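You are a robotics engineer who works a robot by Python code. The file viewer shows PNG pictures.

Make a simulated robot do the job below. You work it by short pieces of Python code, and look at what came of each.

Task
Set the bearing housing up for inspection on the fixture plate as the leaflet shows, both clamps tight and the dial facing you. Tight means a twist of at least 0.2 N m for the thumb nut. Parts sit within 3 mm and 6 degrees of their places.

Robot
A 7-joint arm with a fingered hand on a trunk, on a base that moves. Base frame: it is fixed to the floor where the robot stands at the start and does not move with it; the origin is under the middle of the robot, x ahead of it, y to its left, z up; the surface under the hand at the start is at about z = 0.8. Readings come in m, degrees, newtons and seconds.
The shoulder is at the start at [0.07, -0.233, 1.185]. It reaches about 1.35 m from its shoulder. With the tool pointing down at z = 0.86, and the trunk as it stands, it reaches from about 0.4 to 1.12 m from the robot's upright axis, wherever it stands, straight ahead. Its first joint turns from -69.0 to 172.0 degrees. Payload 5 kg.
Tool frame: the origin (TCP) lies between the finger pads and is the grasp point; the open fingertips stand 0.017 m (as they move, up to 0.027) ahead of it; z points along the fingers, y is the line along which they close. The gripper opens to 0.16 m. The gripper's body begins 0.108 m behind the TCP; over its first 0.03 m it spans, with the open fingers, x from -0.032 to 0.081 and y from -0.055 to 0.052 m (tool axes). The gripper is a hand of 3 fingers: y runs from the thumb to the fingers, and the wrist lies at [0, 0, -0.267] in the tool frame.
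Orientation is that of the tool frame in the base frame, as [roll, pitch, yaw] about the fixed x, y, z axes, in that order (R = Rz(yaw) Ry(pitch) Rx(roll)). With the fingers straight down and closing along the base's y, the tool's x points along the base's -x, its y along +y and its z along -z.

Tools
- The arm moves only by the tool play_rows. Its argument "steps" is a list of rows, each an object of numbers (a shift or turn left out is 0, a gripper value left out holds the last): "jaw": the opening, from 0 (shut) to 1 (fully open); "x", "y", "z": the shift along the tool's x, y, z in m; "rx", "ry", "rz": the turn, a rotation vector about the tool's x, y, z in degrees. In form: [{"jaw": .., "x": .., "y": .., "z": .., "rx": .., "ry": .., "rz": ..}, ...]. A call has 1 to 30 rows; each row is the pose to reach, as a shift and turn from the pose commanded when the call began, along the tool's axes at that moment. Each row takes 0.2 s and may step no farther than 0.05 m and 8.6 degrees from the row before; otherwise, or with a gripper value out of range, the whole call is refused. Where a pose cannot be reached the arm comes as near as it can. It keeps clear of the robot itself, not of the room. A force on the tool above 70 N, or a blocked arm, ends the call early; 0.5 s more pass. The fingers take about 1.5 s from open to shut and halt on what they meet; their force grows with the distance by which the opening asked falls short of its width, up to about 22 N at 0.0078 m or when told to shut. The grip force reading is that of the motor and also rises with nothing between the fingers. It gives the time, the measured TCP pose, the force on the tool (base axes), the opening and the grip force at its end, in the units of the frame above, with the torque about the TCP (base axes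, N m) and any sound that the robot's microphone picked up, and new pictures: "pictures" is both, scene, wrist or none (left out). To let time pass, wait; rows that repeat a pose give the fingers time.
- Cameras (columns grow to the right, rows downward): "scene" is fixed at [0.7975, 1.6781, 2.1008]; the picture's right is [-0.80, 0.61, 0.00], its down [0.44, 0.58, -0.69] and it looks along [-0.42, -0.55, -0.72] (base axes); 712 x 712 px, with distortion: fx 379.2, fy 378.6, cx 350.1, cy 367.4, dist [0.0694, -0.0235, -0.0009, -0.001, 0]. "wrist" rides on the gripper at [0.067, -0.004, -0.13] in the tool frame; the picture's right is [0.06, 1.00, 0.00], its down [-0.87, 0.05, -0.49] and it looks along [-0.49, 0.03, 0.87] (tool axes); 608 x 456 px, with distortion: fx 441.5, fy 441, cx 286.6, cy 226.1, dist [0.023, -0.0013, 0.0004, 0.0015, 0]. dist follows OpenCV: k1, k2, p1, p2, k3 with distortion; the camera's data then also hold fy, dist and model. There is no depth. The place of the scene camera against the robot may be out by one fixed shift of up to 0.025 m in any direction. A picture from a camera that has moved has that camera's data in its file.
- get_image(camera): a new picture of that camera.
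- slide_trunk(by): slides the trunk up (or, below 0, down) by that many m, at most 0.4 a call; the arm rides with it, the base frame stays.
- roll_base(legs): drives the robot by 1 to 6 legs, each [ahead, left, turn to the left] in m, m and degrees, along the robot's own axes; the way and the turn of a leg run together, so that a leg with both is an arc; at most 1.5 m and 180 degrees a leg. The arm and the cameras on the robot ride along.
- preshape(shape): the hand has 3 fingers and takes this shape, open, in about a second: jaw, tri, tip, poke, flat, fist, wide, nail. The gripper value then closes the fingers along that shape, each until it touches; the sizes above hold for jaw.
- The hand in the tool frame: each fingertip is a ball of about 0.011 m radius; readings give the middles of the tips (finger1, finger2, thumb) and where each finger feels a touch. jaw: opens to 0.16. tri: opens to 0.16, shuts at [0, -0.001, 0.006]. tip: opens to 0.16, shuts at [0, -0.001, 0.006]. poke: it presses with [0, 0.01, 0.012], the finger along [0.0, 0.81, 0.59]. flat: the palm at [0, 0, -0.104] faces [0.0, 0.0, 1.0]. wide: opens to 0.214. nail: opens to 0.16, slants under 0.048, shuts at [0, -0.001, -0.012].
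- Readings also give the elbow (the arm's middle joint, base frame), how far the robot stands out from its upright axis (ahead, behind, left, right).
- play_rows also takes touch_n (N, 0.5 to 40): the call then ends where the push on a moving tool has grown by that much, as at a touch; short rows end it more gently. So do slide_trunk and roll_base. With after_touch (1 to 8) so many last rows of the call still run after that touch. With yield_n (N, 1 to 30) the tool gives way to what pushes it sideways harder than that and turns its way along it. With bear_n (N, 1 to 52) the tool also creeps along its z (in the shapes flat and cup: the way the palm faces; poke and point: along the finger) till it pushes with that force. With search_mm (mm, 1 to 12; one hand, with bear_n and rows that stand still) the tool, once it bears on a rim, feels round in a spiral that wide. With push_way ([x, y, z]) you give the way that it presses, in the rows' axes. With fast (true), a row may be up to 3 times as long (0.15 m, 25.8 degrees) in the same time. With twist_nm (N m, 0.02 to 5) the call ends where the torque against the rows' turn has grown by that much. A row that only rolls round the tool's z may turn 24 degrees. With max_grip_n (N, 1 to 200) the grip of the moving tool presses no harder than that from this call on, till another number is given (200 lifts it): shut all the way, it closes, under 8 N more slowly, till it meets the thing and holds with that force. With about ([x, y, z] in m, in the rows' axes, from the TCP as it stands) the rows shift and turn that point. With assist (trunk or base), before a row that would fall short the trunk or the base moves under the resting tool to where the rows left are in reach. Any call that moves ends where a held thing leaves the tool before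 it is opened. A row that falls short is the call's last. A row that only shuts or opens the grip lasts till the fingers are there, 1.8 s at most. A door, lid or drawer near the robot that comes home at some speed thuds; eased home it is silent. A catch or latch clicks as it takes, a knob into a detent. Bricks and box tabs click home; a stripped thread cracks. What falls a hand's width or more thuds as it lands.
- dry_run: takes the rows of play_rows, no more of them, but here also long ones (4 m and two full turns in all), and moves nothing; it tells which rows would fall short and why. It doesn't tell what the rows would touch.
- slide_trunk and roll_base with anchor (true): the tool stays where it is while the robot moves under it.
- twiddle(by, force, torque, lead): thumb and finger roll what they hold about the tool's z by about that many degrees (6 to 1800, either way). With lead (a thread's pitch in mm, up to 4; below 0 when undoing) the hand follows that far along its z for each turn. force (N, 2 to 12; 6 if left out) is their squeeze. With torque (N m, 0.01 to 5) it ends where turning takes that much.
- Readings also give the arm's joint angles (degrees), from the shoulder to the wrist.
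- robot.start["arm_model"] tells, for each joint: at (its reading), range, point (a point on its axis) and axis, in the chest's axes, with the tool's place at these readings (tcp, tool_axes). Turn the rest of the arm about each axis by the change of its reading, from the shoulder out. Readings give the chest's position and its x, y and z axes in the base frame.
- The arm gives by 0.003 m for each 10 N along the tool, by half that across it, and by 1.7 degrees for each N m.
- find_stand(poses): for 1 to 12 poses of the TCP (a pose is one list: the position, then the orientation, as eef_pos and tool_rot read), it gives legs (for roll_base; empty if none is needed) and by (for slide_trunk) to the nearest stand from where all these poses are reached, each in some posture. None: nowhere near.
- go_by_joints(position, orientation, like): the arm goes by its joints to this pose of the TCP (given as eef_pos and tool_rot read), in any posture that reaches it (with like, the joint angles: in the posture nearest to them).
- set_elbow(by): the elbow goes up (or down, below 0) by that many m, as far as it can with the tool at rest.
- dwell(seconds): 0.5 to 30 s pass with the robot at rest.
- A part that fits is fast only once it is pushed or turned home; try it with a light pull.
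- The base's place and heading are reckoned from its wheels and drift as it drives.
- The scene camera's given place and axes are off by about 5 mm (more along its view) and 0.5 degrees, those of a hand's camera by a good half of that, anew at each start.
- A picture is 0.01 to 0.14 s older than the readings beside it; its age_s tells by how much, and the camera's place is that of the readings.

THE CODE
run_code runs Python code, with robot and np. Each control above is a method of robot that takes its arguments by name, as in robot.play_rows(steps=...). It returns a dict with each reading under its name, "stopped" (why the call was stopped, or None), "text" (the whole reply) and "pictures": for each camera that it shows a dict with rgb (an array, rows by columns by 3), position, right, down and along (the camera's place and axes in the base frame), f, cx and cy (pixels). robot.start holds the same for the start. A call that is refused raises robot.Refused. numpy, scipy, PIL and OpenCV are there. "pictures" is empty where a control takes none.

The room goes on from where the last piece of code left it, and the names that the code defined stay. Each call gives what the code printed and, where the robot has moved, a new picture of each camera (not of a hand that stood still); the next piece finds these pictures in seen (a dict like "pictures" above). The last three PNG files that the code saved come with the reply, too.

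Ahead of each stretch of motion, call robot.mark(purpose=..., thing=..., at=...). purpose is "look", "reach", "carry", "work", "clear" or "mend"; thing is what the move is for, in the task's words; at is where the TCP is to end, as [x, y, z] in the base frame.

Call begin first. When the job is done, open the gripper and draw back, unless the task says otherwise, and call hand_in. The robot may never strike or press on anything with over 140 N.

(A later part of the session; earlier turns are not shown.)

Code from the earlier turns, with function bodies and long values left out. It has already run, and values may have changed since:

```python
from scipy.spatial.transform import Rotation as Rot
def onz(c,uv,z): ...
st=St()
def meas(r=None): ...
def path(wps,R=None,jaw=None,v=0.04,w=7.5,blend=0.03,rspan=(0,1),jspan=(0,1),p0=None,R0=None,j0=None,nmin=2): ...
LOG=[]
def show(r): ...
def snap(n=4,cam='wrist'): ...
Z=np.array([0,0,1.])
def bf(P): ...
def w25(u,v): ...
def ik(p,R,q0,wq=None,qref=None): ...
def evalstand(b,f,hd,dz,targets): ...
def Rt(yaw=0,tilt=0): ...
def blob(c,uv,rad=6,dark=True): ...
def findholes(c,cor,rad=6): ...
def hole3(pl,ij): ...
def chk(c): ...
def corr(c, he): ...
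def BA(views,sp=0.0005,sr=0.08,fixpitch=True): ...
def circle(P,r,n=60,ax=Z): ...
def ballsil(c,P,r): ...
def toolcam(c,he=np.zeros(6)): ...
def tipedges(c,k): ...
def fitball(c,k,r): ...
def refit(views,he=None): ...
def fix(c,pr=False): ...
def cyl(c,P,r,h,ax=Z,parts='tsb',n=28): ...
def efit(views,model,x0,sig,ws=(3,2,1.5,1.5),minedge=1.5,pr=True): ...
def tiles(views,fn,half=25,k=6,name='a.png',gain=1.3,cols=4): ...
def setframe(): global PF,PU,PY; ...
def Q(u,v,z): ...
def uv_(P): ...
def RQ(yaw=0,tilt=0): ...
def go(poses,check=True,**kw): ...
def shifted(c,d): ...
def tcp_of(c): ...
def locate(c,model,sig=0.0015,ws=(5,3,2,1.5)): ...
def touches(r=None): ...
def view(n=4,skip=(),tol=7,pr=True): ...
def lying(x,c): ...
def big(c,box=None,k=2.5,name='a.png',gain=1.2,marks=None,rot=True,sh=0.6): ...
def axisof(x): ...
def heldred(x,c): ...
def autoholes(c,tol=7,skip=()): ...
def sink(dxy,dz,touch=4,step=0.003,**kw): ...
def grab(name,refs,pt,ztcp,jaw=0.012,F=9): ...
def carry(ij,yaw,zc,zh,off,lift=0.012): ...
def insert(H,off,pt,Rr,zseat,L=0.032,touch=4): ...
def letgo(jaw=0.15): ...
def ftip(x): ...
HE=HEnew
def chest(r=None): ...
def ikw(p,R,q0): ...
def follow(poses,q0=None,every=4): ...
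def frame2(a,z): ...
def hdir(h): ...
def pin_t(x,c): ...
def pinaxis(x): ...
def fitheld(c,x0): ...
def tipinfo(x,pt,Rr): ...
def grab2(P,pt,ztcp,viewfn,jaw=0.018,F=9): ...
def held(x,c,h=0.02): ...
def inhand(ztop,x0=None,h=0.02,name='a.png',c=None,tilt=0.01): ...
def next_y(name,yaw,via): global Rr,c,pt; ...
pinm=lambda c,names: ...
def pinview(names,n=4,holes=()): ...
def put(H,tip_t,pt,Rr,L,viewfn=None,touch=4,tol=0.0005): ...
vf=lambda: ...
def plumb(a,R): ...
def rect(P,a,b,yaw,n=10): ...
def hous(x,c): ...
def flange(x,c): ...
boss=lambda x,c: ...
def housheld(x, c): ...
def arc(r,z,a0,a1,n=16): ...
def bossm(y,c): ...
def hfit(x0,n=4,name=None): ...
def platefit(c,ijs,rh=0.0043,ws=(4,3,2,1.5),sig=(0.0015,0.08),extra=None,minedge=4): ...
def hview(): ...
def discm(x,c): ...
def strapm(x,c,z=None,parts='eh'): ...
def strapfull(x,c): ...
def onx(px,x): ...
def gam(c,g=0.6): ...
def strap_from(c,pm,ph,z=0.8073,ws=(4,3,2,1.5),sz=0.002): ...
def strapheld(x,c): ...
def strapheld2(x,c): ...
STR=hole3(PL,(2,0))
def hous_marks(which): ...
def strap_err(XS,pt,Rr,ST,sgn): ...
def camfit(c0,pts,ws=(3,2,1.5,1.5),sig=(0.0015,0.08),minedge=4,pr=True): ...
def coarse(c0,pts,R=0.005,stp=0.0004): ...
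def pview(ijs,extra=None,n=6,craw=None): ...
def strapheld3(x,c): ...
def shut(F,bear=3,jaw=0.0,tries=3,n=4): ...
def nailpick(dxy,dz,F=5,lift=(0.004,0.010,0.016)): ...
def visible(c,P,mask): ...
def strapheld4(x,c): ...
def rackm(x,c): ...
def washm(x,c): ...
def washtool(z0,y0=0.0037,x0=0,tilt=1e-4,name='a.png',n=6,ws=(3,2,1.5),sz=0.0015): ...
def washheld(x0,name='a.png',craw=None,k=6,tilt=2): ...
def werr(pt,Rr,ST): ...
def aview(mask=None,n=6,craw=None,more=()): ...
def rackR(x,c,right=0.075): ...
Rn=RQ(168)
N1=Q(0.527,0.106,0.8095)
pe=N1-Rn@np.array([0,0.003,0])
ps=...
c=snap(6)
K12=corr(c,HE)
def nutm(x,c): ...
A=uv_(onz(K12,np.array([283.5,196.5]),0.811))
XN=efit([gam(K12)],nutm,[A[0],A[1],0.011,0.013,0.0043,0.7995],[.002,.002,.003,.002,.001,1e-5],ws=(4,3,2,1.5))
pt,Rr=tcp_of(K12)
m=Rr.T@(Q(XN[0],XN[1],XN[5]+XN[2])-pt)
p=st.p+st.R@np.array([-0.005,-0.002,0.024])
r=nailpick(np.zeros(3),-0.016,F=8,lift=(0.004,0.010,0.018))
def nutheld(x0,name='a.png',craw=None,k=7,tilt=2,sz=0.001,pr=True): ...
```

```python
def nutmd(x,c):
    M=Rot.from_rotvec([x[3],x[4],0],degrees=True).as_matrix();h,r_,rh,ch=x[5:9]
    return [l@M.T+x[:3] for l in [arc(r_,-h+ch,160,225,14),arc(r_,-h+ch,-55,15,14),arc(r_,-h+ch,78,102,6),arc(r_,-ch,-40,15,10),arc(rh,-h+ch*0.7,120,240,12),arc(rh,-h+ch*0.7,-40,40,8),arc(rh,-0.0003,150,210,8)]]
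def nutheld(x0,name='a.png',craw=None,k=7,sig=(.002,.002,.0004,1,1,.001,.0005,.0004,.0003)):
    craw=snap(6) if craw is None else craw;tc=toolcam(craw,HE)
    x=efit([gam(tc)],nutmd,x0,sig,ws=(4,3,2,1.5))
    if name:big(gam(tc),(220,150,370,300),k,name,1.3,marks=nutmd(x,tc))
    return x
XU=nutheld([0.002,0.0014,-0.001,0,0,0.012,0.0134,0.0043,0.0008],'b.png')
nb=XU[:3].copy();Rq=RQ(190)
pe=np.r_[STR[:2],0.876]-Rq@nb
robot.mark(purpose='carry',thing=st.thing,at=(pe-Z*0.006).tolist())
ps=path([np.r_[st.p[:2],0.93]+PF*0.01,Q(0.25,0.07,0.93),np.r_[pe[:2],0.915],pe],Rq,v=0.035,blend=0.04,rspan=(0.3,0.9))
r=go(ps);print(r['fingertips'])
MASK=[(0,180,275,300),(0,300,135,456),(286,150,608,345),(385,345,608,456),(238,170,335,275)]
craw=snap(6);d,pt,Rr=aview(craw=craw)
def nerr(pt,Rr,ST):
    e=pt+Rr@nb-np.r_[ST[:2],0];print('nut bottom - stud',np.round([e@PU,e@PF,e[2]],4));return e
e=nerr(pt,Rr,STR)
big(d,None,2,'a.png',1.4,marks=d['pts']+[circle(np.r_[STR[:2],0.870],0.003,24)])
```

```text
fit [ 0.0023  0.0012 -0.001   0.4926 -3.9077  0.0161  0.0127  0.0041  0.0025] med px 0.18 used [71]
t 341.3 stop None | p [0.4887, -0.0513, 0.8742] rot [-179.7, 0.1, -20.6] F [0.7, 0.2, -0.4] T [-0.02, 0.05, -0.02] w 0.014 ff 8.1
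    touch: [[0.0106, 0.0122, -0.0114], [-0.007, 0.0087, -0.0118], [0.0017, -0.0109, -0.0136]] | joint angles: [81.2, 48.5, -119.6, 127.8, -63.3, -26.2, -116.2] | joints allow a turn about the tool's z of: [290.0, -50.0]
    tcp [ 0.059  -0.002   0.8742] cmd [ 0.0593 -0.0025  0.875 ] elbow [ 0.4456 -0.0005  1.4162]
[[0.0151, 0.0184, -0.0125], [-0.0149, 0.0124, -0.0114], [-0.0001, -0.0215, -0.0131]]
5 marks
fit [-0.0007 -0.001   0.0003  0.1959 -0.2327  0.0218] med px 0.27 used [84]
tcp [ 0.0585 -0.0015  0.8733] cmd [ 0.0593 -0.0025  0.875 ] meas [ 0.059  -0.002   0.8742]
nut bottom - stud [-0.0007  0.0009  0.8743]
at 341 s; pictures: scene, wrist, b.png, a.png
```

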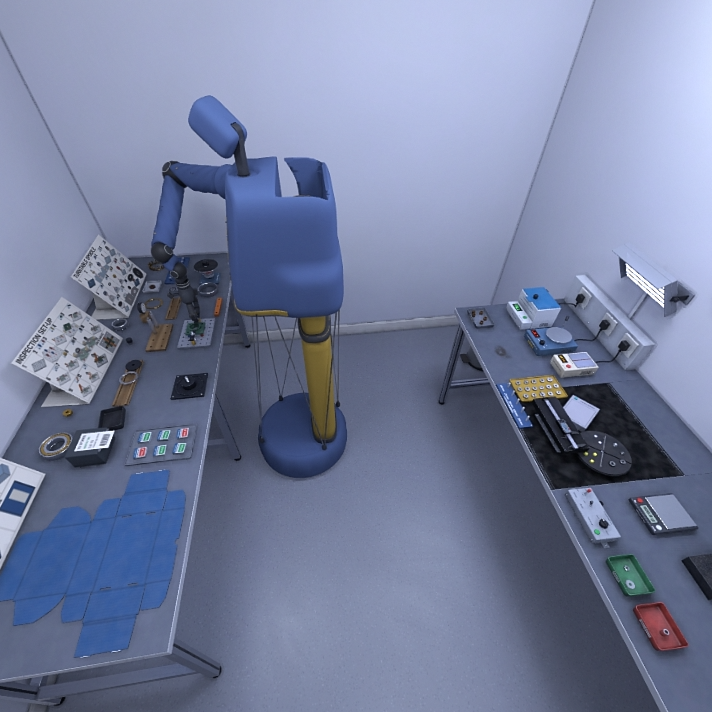

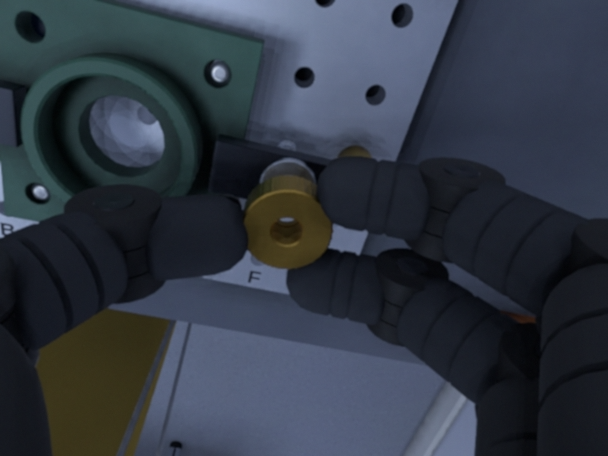

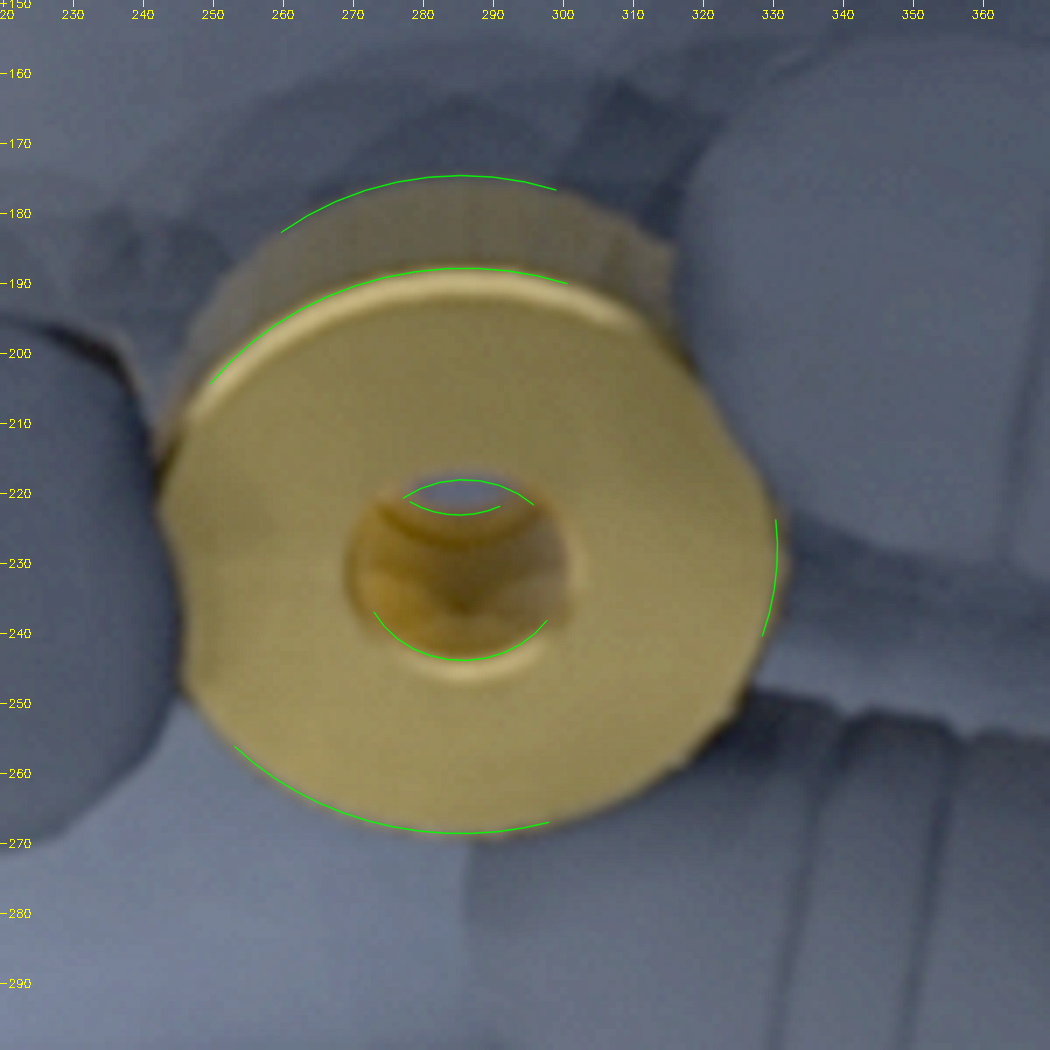

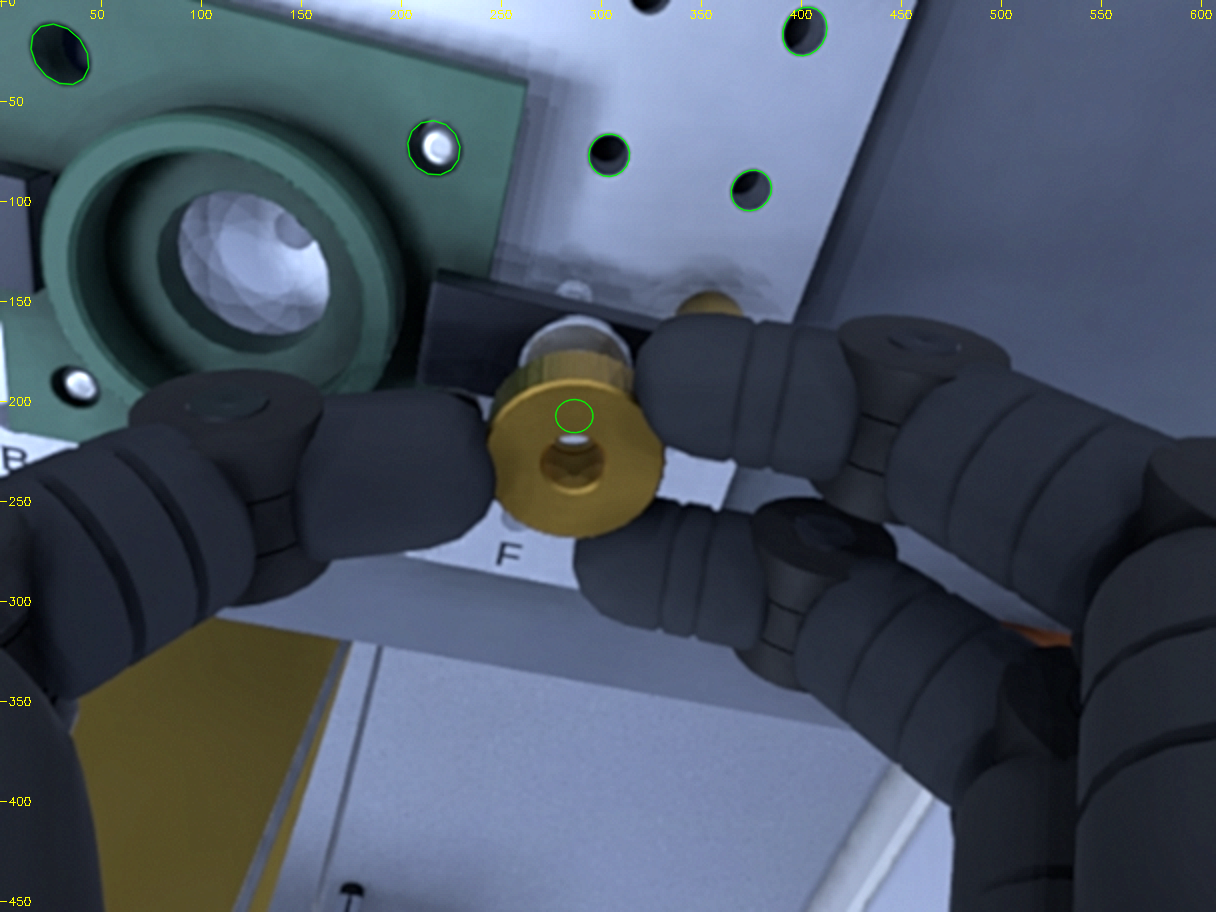

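```python
robot.mark(purpose='work',thing=st.thing,at=(st.p-Z*0.008).tolist())
p=st.p-e*[1,1,0]*0.8
r=go([(p-Z*k,st.R) for k in (0.001,0.0025,0.004,0.0055,0.007,0.0085,0.010,0.012,0.014,0.016)],touch_n=2.5)
print(r['fingertips'],[l for l in r['text'].split('\n') if 'sound' in l])
craw=snap(6);d,pt,Rr=aview(craw=craw);e=nerr(pt,Rr,STR)
big(gam(d),(220,140,370,290),6,'b.png',1.1,marks=[circle(np.r_[STR[:2],0.870],0.003,24)])
```

```text
t 344.1 stop stopped in row 10: the force on the tool changed by as much as was asked; the commanded pose now lies on the row's line, as far along as the tool got | p [0.4871, -0.0485, 0.8578] rot [-179.7, 0.1, -20.6] F [0.7, 0.2, -2.5] T [-0.01, 0.01, -0.03] w 0.0137 ff 8.6
    touch: [[0.0117, 0.0124, -0.0122], [-0.0073, 0.008, -0.0119], [0.0035, -0.0114, -0.0133]] | joint angles: [79.7, 48.4, -119.8, 126.7, -62.2, -27.3, -117.5] | joints allow a turn about the tool's z of: [290.0, -50.0] | stopped in row 10: the force on the tool changed by as much as was asked; the commanded pose now lies on the row's line, as far along as the tool got
    tcp [ 0.0574 -0.0048  0.8578] cmd [ 0.0574 -0.0048  0.8578] elbow [ 0.4434 -0.0032  1.404 ]
[[0.0151, 0.0184, -0.0125], [-0.0149, 0.0124, -0.0114], [-0.0001, -0.0215, -0.0131]] []
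3 marks
fit [-0.0004 -0.0002 -0.0009  0.0019 -0.0986  0.1103] med px 0.17 used [51]
tcp [ 0.0589 -0.003   0.8587] cmd [ 0.0574 -0.0048  0.8578] meas [ 0.0574 -0.0048  0.8578]
nut bottom - stud [-0.0004 -0.0006  0.8596]
at 344 s; pictures: scene, wrist, b.png
```

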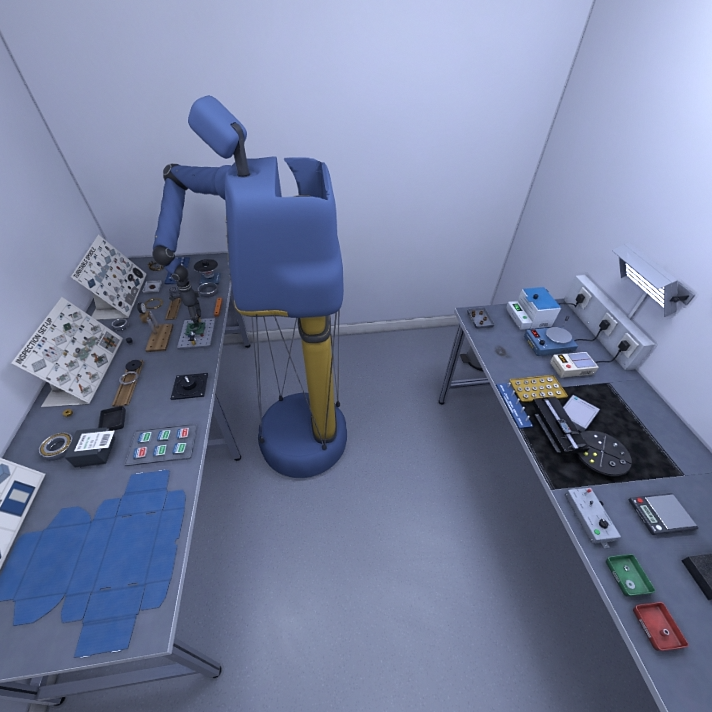

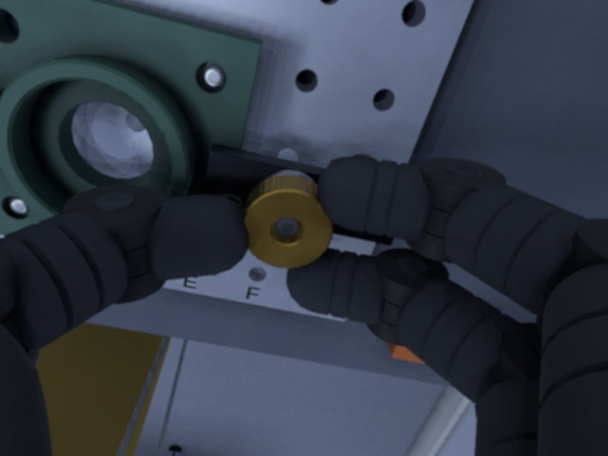

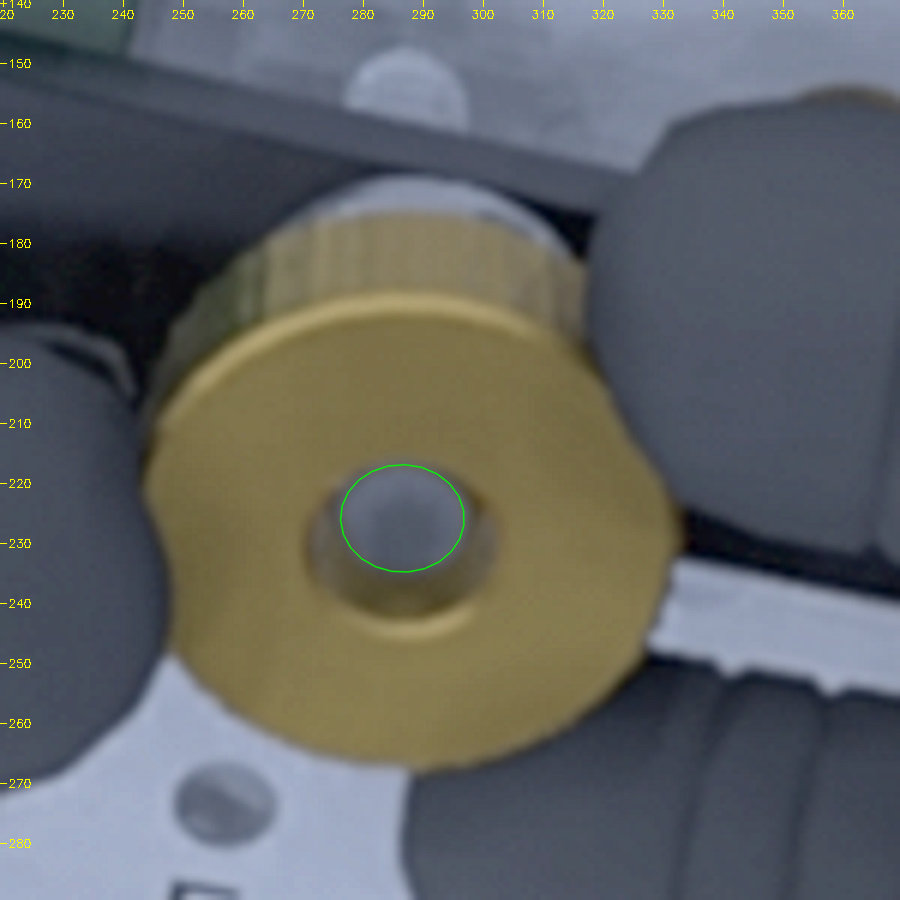

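```python
def snd(r): return [l for l in r['text'].split('\n') if 'sound' in l or 'hear' in l]
def roll(deg,about=(0,0,0),dz=0.0,step=22,jaw=None,**kw):
    n=max(1,int(np.ceil(abs(deg)/step)))
    rows=[dict(rz=float(deg*k/n),z=float(dz*k/n)) for k in range(1,n+1)]
    if jaw is not None:
        for q in rows:q['jaw']=jaw
        st.jaw=jaw
    if np.any(np.array(about)!=0):kw['about']=[float(a) for a in about]
    r=robot.play_rows(steps=rows,**kw);st.r=r;LOG.append(r);st.p,st.R=meas(r);show(r);print('    tcp',uv_(st.p),snd(r));return r
try:
    r=roll(264,about=(nb[0],nb[1],0),bear_n=3,twist_nm=0.15)
except robot.Refused as ex:
    print(ex)
print(r['fingertips'])
craw=snap(6);d,pt,Rr=aview(craw=craw);e=nerr(pt,Rr,STR)
big(gam(d),(220,140,370,290),6,'b.png',1.1,marks=[circle(np.r_[STR[:2],0.870],0.003,24)])
```

```text
t 348.2 stop None | p [0.4872, -0.0549, 0.8567] rot [179.9, -0.4, 75.3] F [1.9, -5.6, 2.4] T [0.06, -0.05, 0.02] w 0.0141 ff 8.1
    touch: [[0.01, 0.0135, -0.0117], [-0.0074, 0.0094, -0.0123], [0.0017, -0.0113, -0.0139]] | joint angles: [62.8, 52.6, -97.2, 125.6, -74.9, -30.2, 143.3] | joints allow a turn about the tool's z of: [30.0, -310.0]
    tcp [ 0.0629 -0.0015  0.8567] []
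[[0.0151, 0.0199, -0.0126], [-0.0149, 0.0124, -0.0114], [0.0001, -0.02, -0.0139]]
5 marks
fit [-0.0005 -0.0016  0.0005  0.5069 -0.1586 -0.022 ] med px 0.24 used [86]
tcp [ 0.0626 -0.0019  0.8557] cmd [ 0.0629 -0.0015  0.8567] meas [ 0.0629 -0.0015  0.8567]
nut bottom - stud [ 0.0001 -0.0014  0.8567]
at 348 s; pictures: scene, wrist, b.png
```

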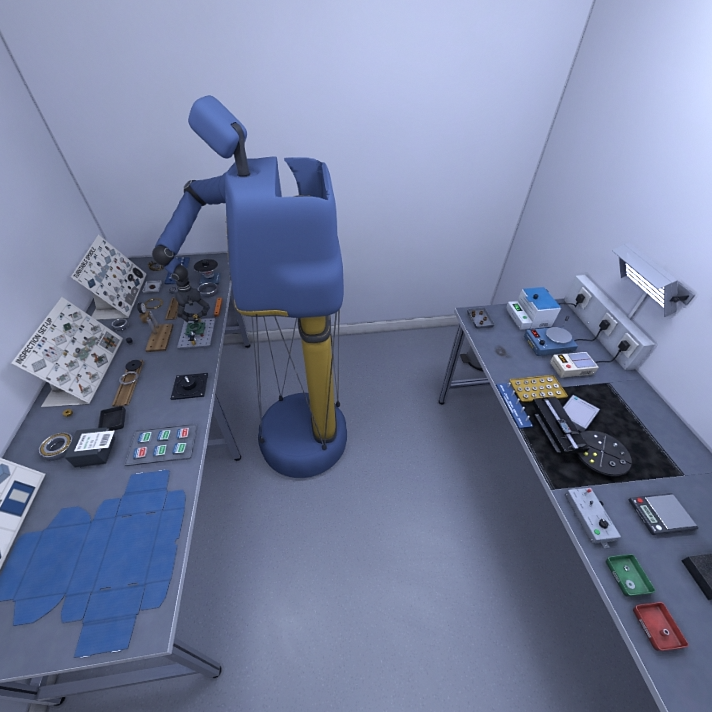

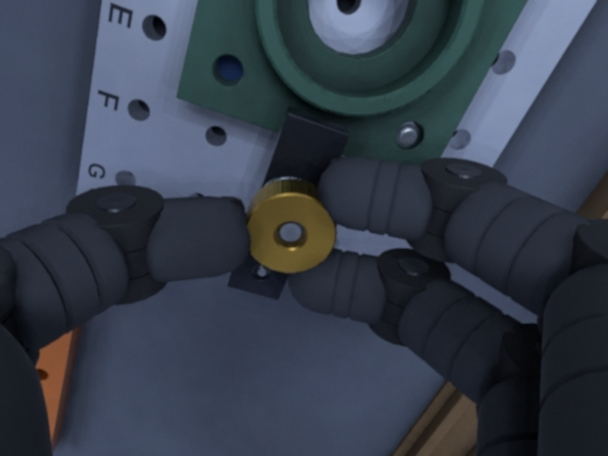

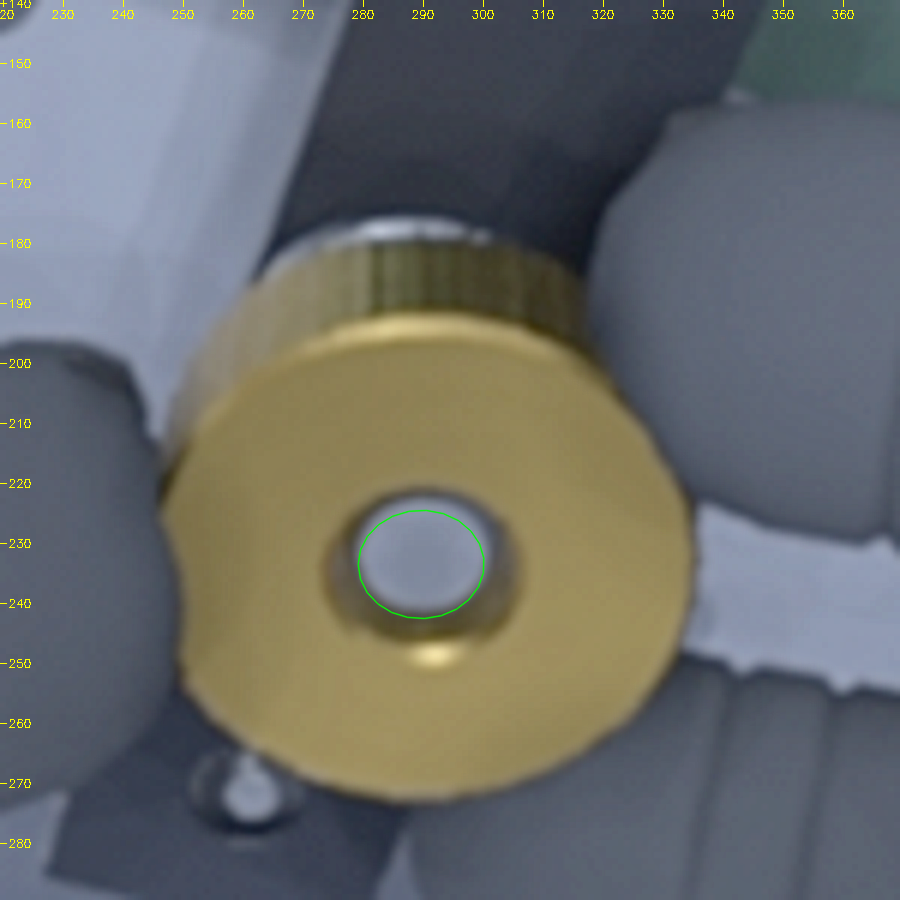

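```python
off=pt-st.p
go([(st.p,st.R,0.22)],quiet=True)
def spin_to(p,yaw0,yaw1,jaw=None,step=22):
    """roll about the vertical from yaw0 to yaw1 (plate terms) while shifting to p"""
    n=int(np.ceil(abs(yaw1-yaw0)/step));p0=st.p.copy()
    return [(p0+(p-p0)*min(1,k/n*2),RQ(yaw0+(yaw1-yaw0)*k/n),jaw) for k in range(1,n+1)]
def yaw_of(R): x=R[:,0];return np.degrees(np.arctan2(x@PU,-(x@PF)))
y0=yaw_of(st.R);print(y0,off)
pc=np.r_[STR[:2],st.p[2]+0.002]
ps=spin_to(pc,y0,180)
try:
    r=go(ps,check=False)
except robot.Refused as ex:
    print('refused',ex)
    r=go(spin_to(pc,y0,180,step=8.4),check=False)
craw=snap(6);d,pt,Rr=aview(craw=craw)
print('stud in tool',Rr.T@(np.r_[STR[:2],0.870]-pt))
big(gam(d),(200,120,400,300),5,'b.png',1.1,marks=[circle(np.r_[STR[:2],0.870],0.003,24)])
```

```text
-74.11290794217607 [-0.0002  0.0004 -0.001 ]
t 353.7 stop None | p [0.4897, -0.0518, 0.8566] rot [179.5, -0.1, -30.2] F [0.2, 0.3, -0.3] T [0.04, -0.02, 0.01] w 0.0348 ff 0.1
    joint angles: [71.9, 50.0, -109.3, 126.0, -69.4, -29.1, -108.4] | joints allow a turn about the tool's z of: [280.0, -60.0]
    tcp [ 0.0589 -0.0009  0.8566] cmd [0.06   0.     0.8587] elbow [ 0.4536 -0.0269  1.3643]
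3 marks
fit [-0.0003 -0.0003 -0.0006  0.0009 -0.0134  0.0394] med px 0.20 used [49]
tcp [ 0.0592 -0.      0.8563] cmd [0.06   0.     0.8587] meas [ 0.0589 -0.0009  0.8566]
stud in tool [ 0.      0.0009 -0.0137]
at 354 s; pictures: scene, wrist, b.png
```

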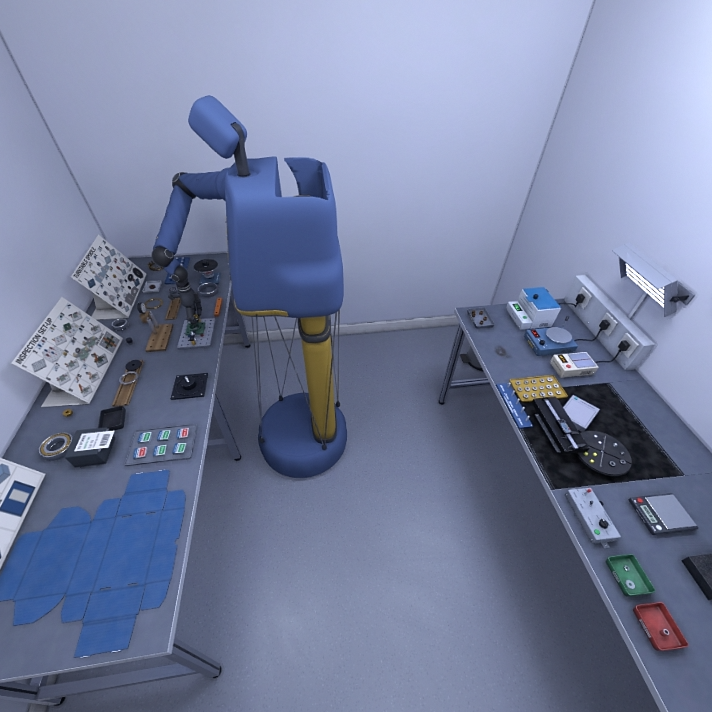

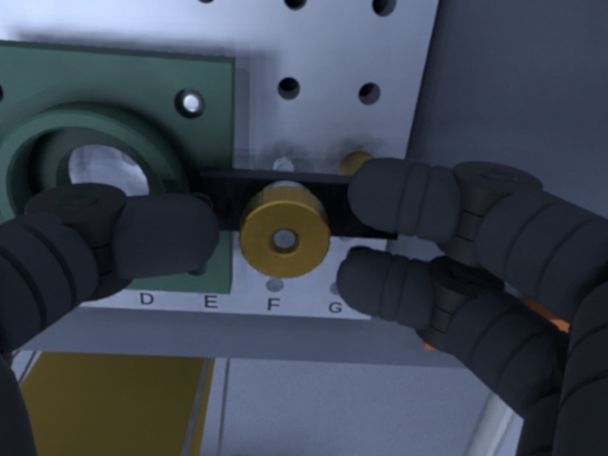

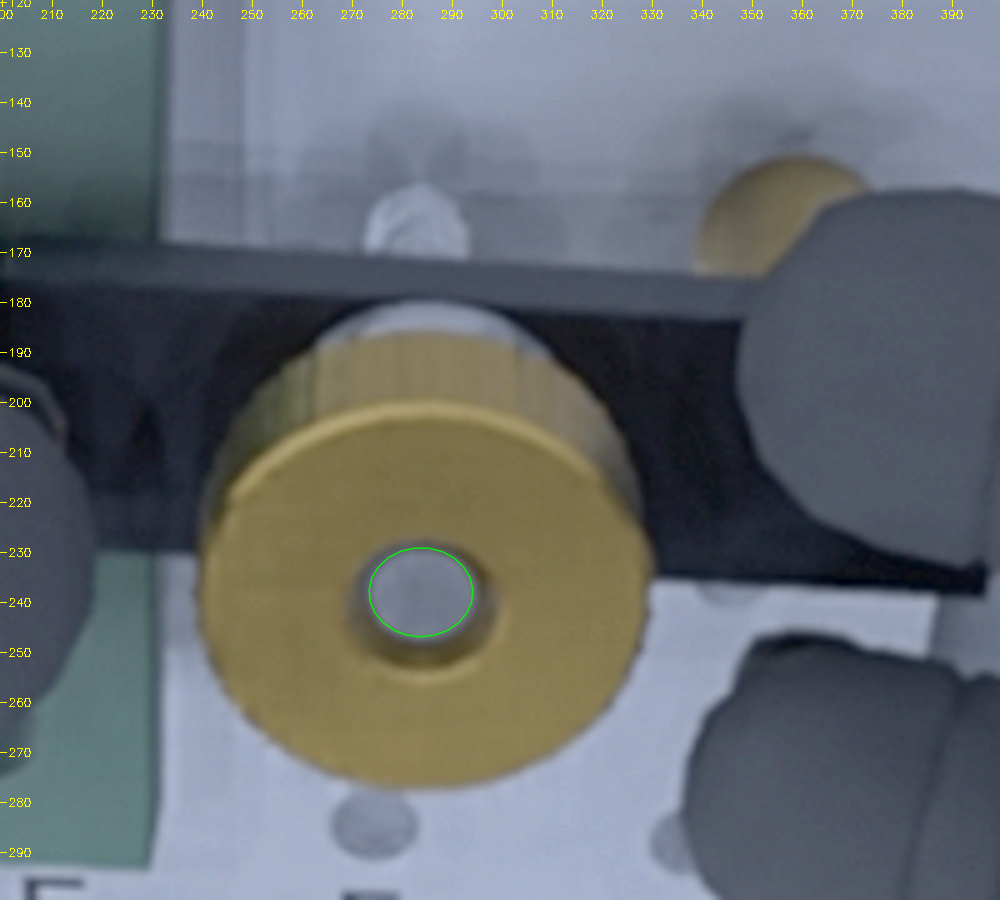

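```python
go([(st.p+Z*0.0028+PU*0.0004,st.R,0.19)],quiet=True)
def twid(**kw):
    r=robot.twiddle(**kw);st.r=r;LOG.append(r);st.p,st.R=meas(r);st.jaw=r['gripper_width']/0.16
    print(r['text']);print('tcp',uv_(st.p),'yaw',yaw_of(st.R));return r
r=twid(by=1080,force=8,torque=0.15,lead=1.25)
def nuttop(ST,name='b.png'):
    craw=snap(6);d,pt,Rr=aview(craw=craw)
    md=lambda x,c:cyl(c,np.r_[ST[:2],x[0]]+PU*x[2]+PF*x[3],x[1],0.011,parts='t',n=40)
    x=efit([gam(d)],md,[pt[2]+0.012,0.0131,0,0],[.003,.0002,.0004,.0004],ws=(6,4,3,2,1.5))
    print('stud in tool',Rr.T@(np.r_[ST[:2],0.870]-pt))
    big(gam(d),(200,120,400,300),5,name,1.1,marks=[circle(np.r_[ST[:2],0.870],0.003,24)]+md(x,d));return x,d,pt,Rr
x,d,pt,Rr=nuttop(STR)
```

```text
time: 417.3
eef_pos: [0.4912, -0.0539, 0.8558]
tool_rot: [-179.8, -0.4, 148.7]
ft_force: [-0.4, -1.7, -0.4]
mean force: [-0.47, -0.16, -0.14]
wrist_torque: [0.01, -0.01, 0.02]
gripper_width: 0.0206
finger_force: 0.0
shape: nail
fingertips: [[0.0146, 0.0207, -0.0116], [-0.015, 0.021, -0.013], [0.0002, -0.023, -0.0139]]
touch: [-, -, [0.0008, -0.0117, -0.0128]]
joint angles: [52.2, 51.8, -82.8, 124.9, -84.2, -31.8, 69.8]
elbow: [0.1876, -0.3402, 1.2661]
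trunk travel left (down, up): [-0.885, 0.055]
robot x, y, heading: [0.2086, 0.4086, -31.5]
stands out: [0.605, 0.28, 0.28, 0.741]
chest position: [0.2131, 0.3987, 1.4928]
chest axes: [[0.8531, -0.5218, -0.0033], [0.5218, 0.8531, 0.0046], [0.0005, -0.0056, 1.0]]
fingers rolled: 1080.0
strokes: 7
tcp [0.06   0.0014 0.8558] yaw -0.7129079421760591
3 marks
fit [-0.     -0.0002  0.0005  0.0468  0.0036 -0.046 ] med px 0.26 used [54]
tcp [ 0.0608 -0.0002  0.8557] cmd [0.06   0.0014 0.8558] meas [0.06   0.0014 0.8558]
fit [ 0.8677  0.0128 -0.0001  0.0001] med px 0.44 used [39]
stud in tool [-0.0001  0.0007 -0.0143]
at 417 s; pictures: scene, wrist, b.png
```

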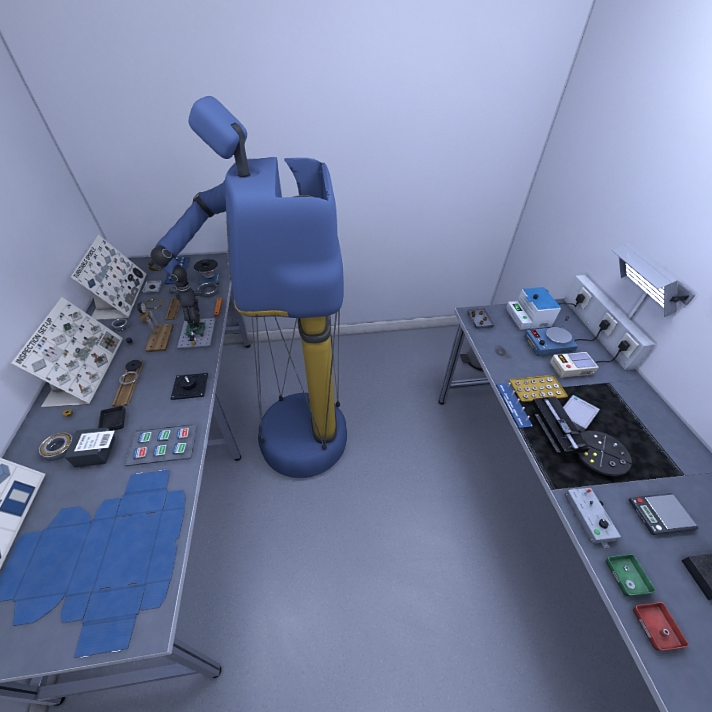

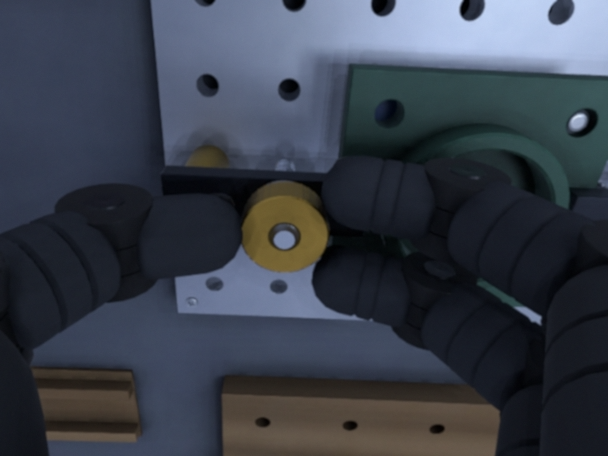

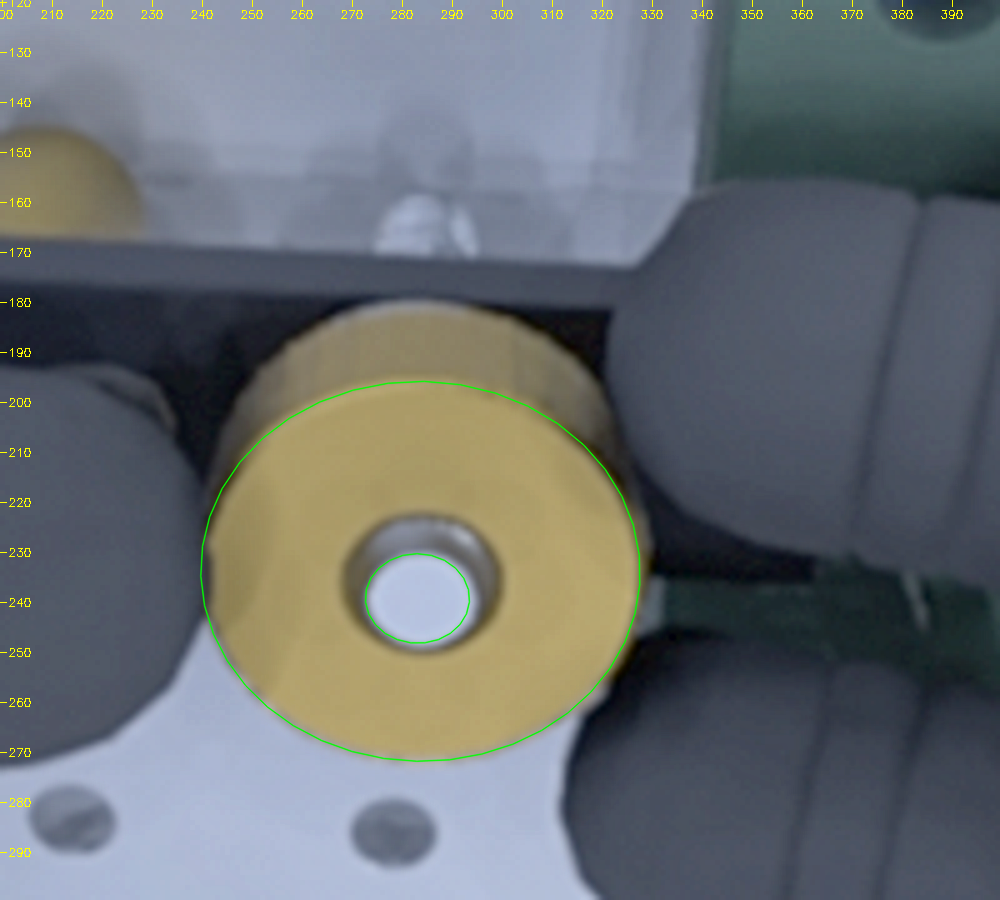

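```python
print(bf(np.array(st.r['elbow'])))
go([(st.p+Z*0.001,st.R)],quiet=True)
r=twid(by=1440,force=8,torque=0.3,lead=1.25)
x,d,pt,Rr=nuttop(STR)
```

```text
[ 0.4665 -0.0927  1.2661]
time: 459.4
eef_pos: [0.4894, -0.0508, 0.8559]
tool_rot: [179.4, -0.3, 138.8]
ft_force: [-0.9, -0.7, -0.2]
mean force: [-0.42, 0.25, 0.34]
wrist_torque: [-0.04, 0.02, 0.0]
gripper_width: 0.0223
finger_force: 0.2
shape: nail
fingertips: [[0.0152, 0.0216, -0.0125], [-0.0149, 0.0218, -0.0113], [0.0001, -0.0239, -0.0125]]
touch: [-, -, [-0.0003, -0.0136, -0.0125]]
joint angles: [48.8, 52.1, -79.0, 124.9, -85.0, -32.6, 78.5]
elbow: [0.1724, -0.3368, 1.2533]
trunk travel left (down, up): [-0.885, 0.055]
robot x, y, heading: [0.2086, 0.4086, -31.5]
stands out: [0.603, 0.28, 0.28, 0.745]
chest position: [0.2126, 0.3989, 1.4938]
chest axes: [[0.8531, -0.5218, -0.0033], [0.5218, 0.8531, 0.0046], [0.0004, -0.0056, 1.0]]
fingers rolled: 171.0
strokes: 5
stopped: it turns too hard, or the strokes slip, at about 0.21 N m
tcp [ 0.0582 -0.0017  0.8559] yaw -10.612907942176028
4 marks
fit [-0.0004  0.      0.0006  0.0047  0.0072 -0.096 ] med px 0.20 used [63]
tcp [ 0.0598 -0.0023  0.8547] cmd [ 0.0582 -0.0017  0.8559] meas [ 0.0582 -0.0017  0.8559]
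fit [ 0.867   0.0129 -0.0004  0.0001] med px 0.28 used [41]
stud in tool [-0.0023  0.0004 -0.0153]
at 459 s; pictures: scene, wrist, b.png
```

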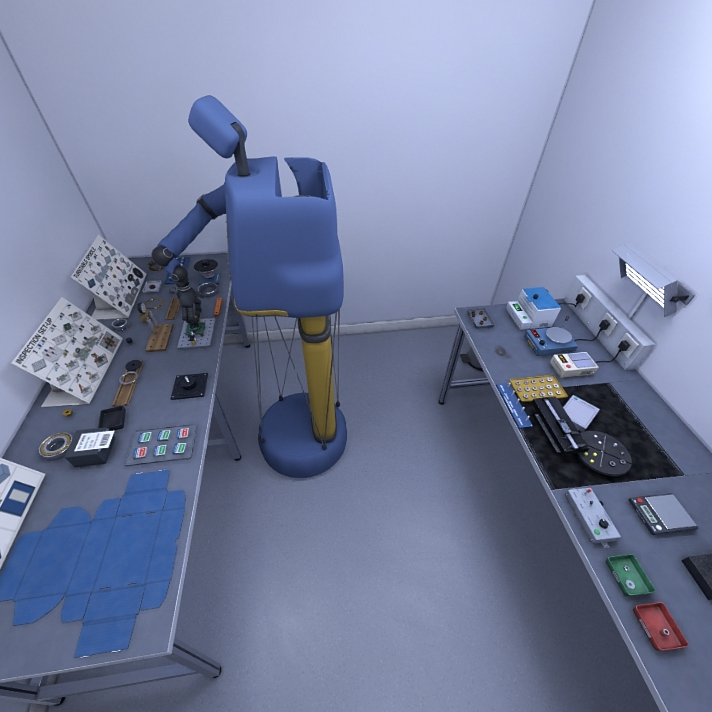

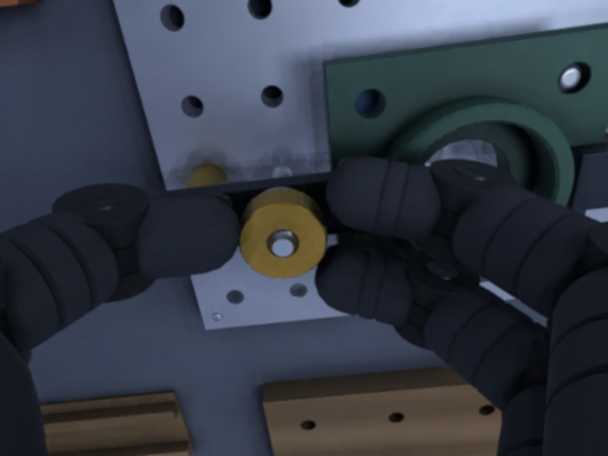

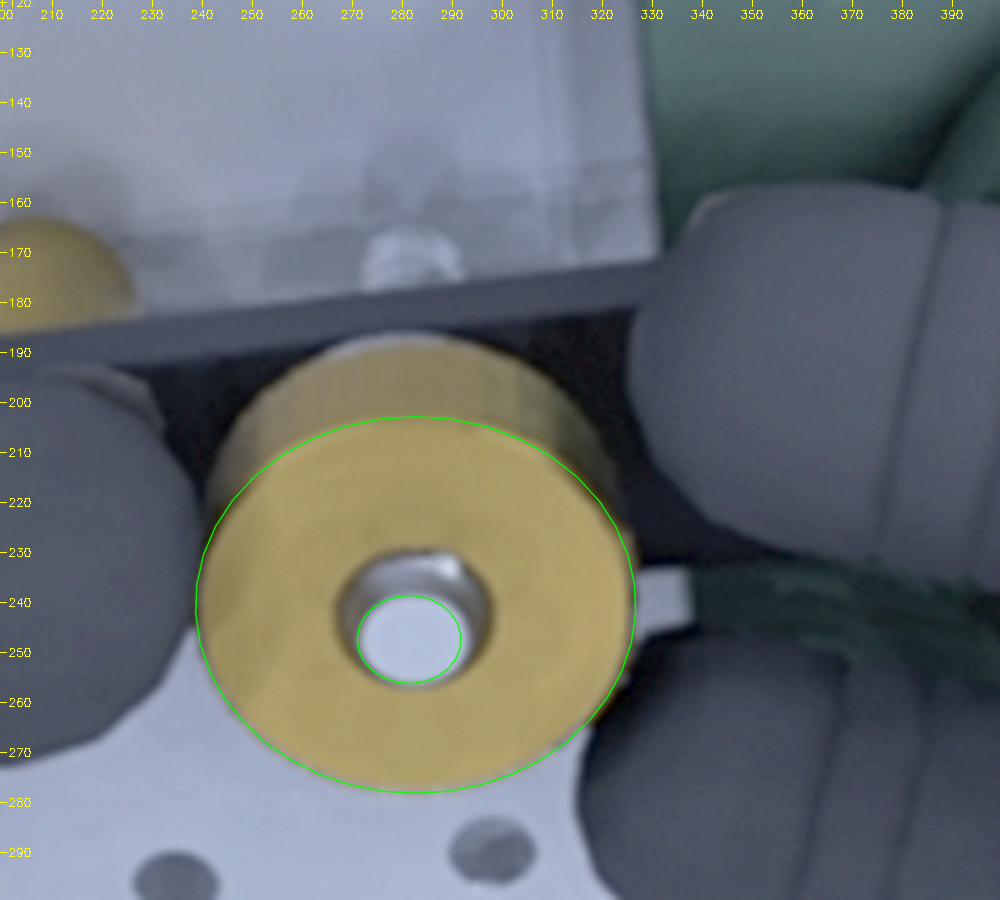

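```python
go([(st.p,st.R,0.21)],quiet=True,max_grip_n=200)
y0=yaw_of(st.R)
pc=np.r_[STR[:2],st.p[2]+0.001]-RQ(135)@np.array([0,0.002,0])
ps=spin_to(pc,y0,135)
r=go(ps+[(pc-Z*0.003,RQ(135))],check=False)
x,d,pt,Rr=nuttop(STR)
```

```text
t 462.3 stop None | p [0.4901, -0.0543, 0.8546] rot [179.9, -0.2, -75.5] F [-0.5, 0.0, -0.5] T [0.02, 0.01, -0.01] w 0.0332 ff 0.1
    joint angles: [56.0, 52.1, -88.3, 124.9, -80.5, -31.7, -66.1] | joints allow a turn about the tool's z of: [240.0, -100.0]
    tcp [0.0609 0.0007 0.8546] cmd [0.0586 0.0014 0.8539] elbow [ 0.4701 -0.0814  1.2871]
6 marks
fit [-0.0001 -0.0003  0.001   0.0152 -0.0515 -0.0371] med px 0.22 used [120]
tcp [0.062  0.0018 0.853 ] cmd [0.0586 0.0014 0.8539] meas [0.0609 0.0007 0.8546]
fit [ 0.8673  0.0128  0.0001 -0.0005] med px 0.22 used [41]
stud in tool [-0.0027 -0.0001 -0.017 ]
at 462 s; pictures: scene, wrist, b.png
```

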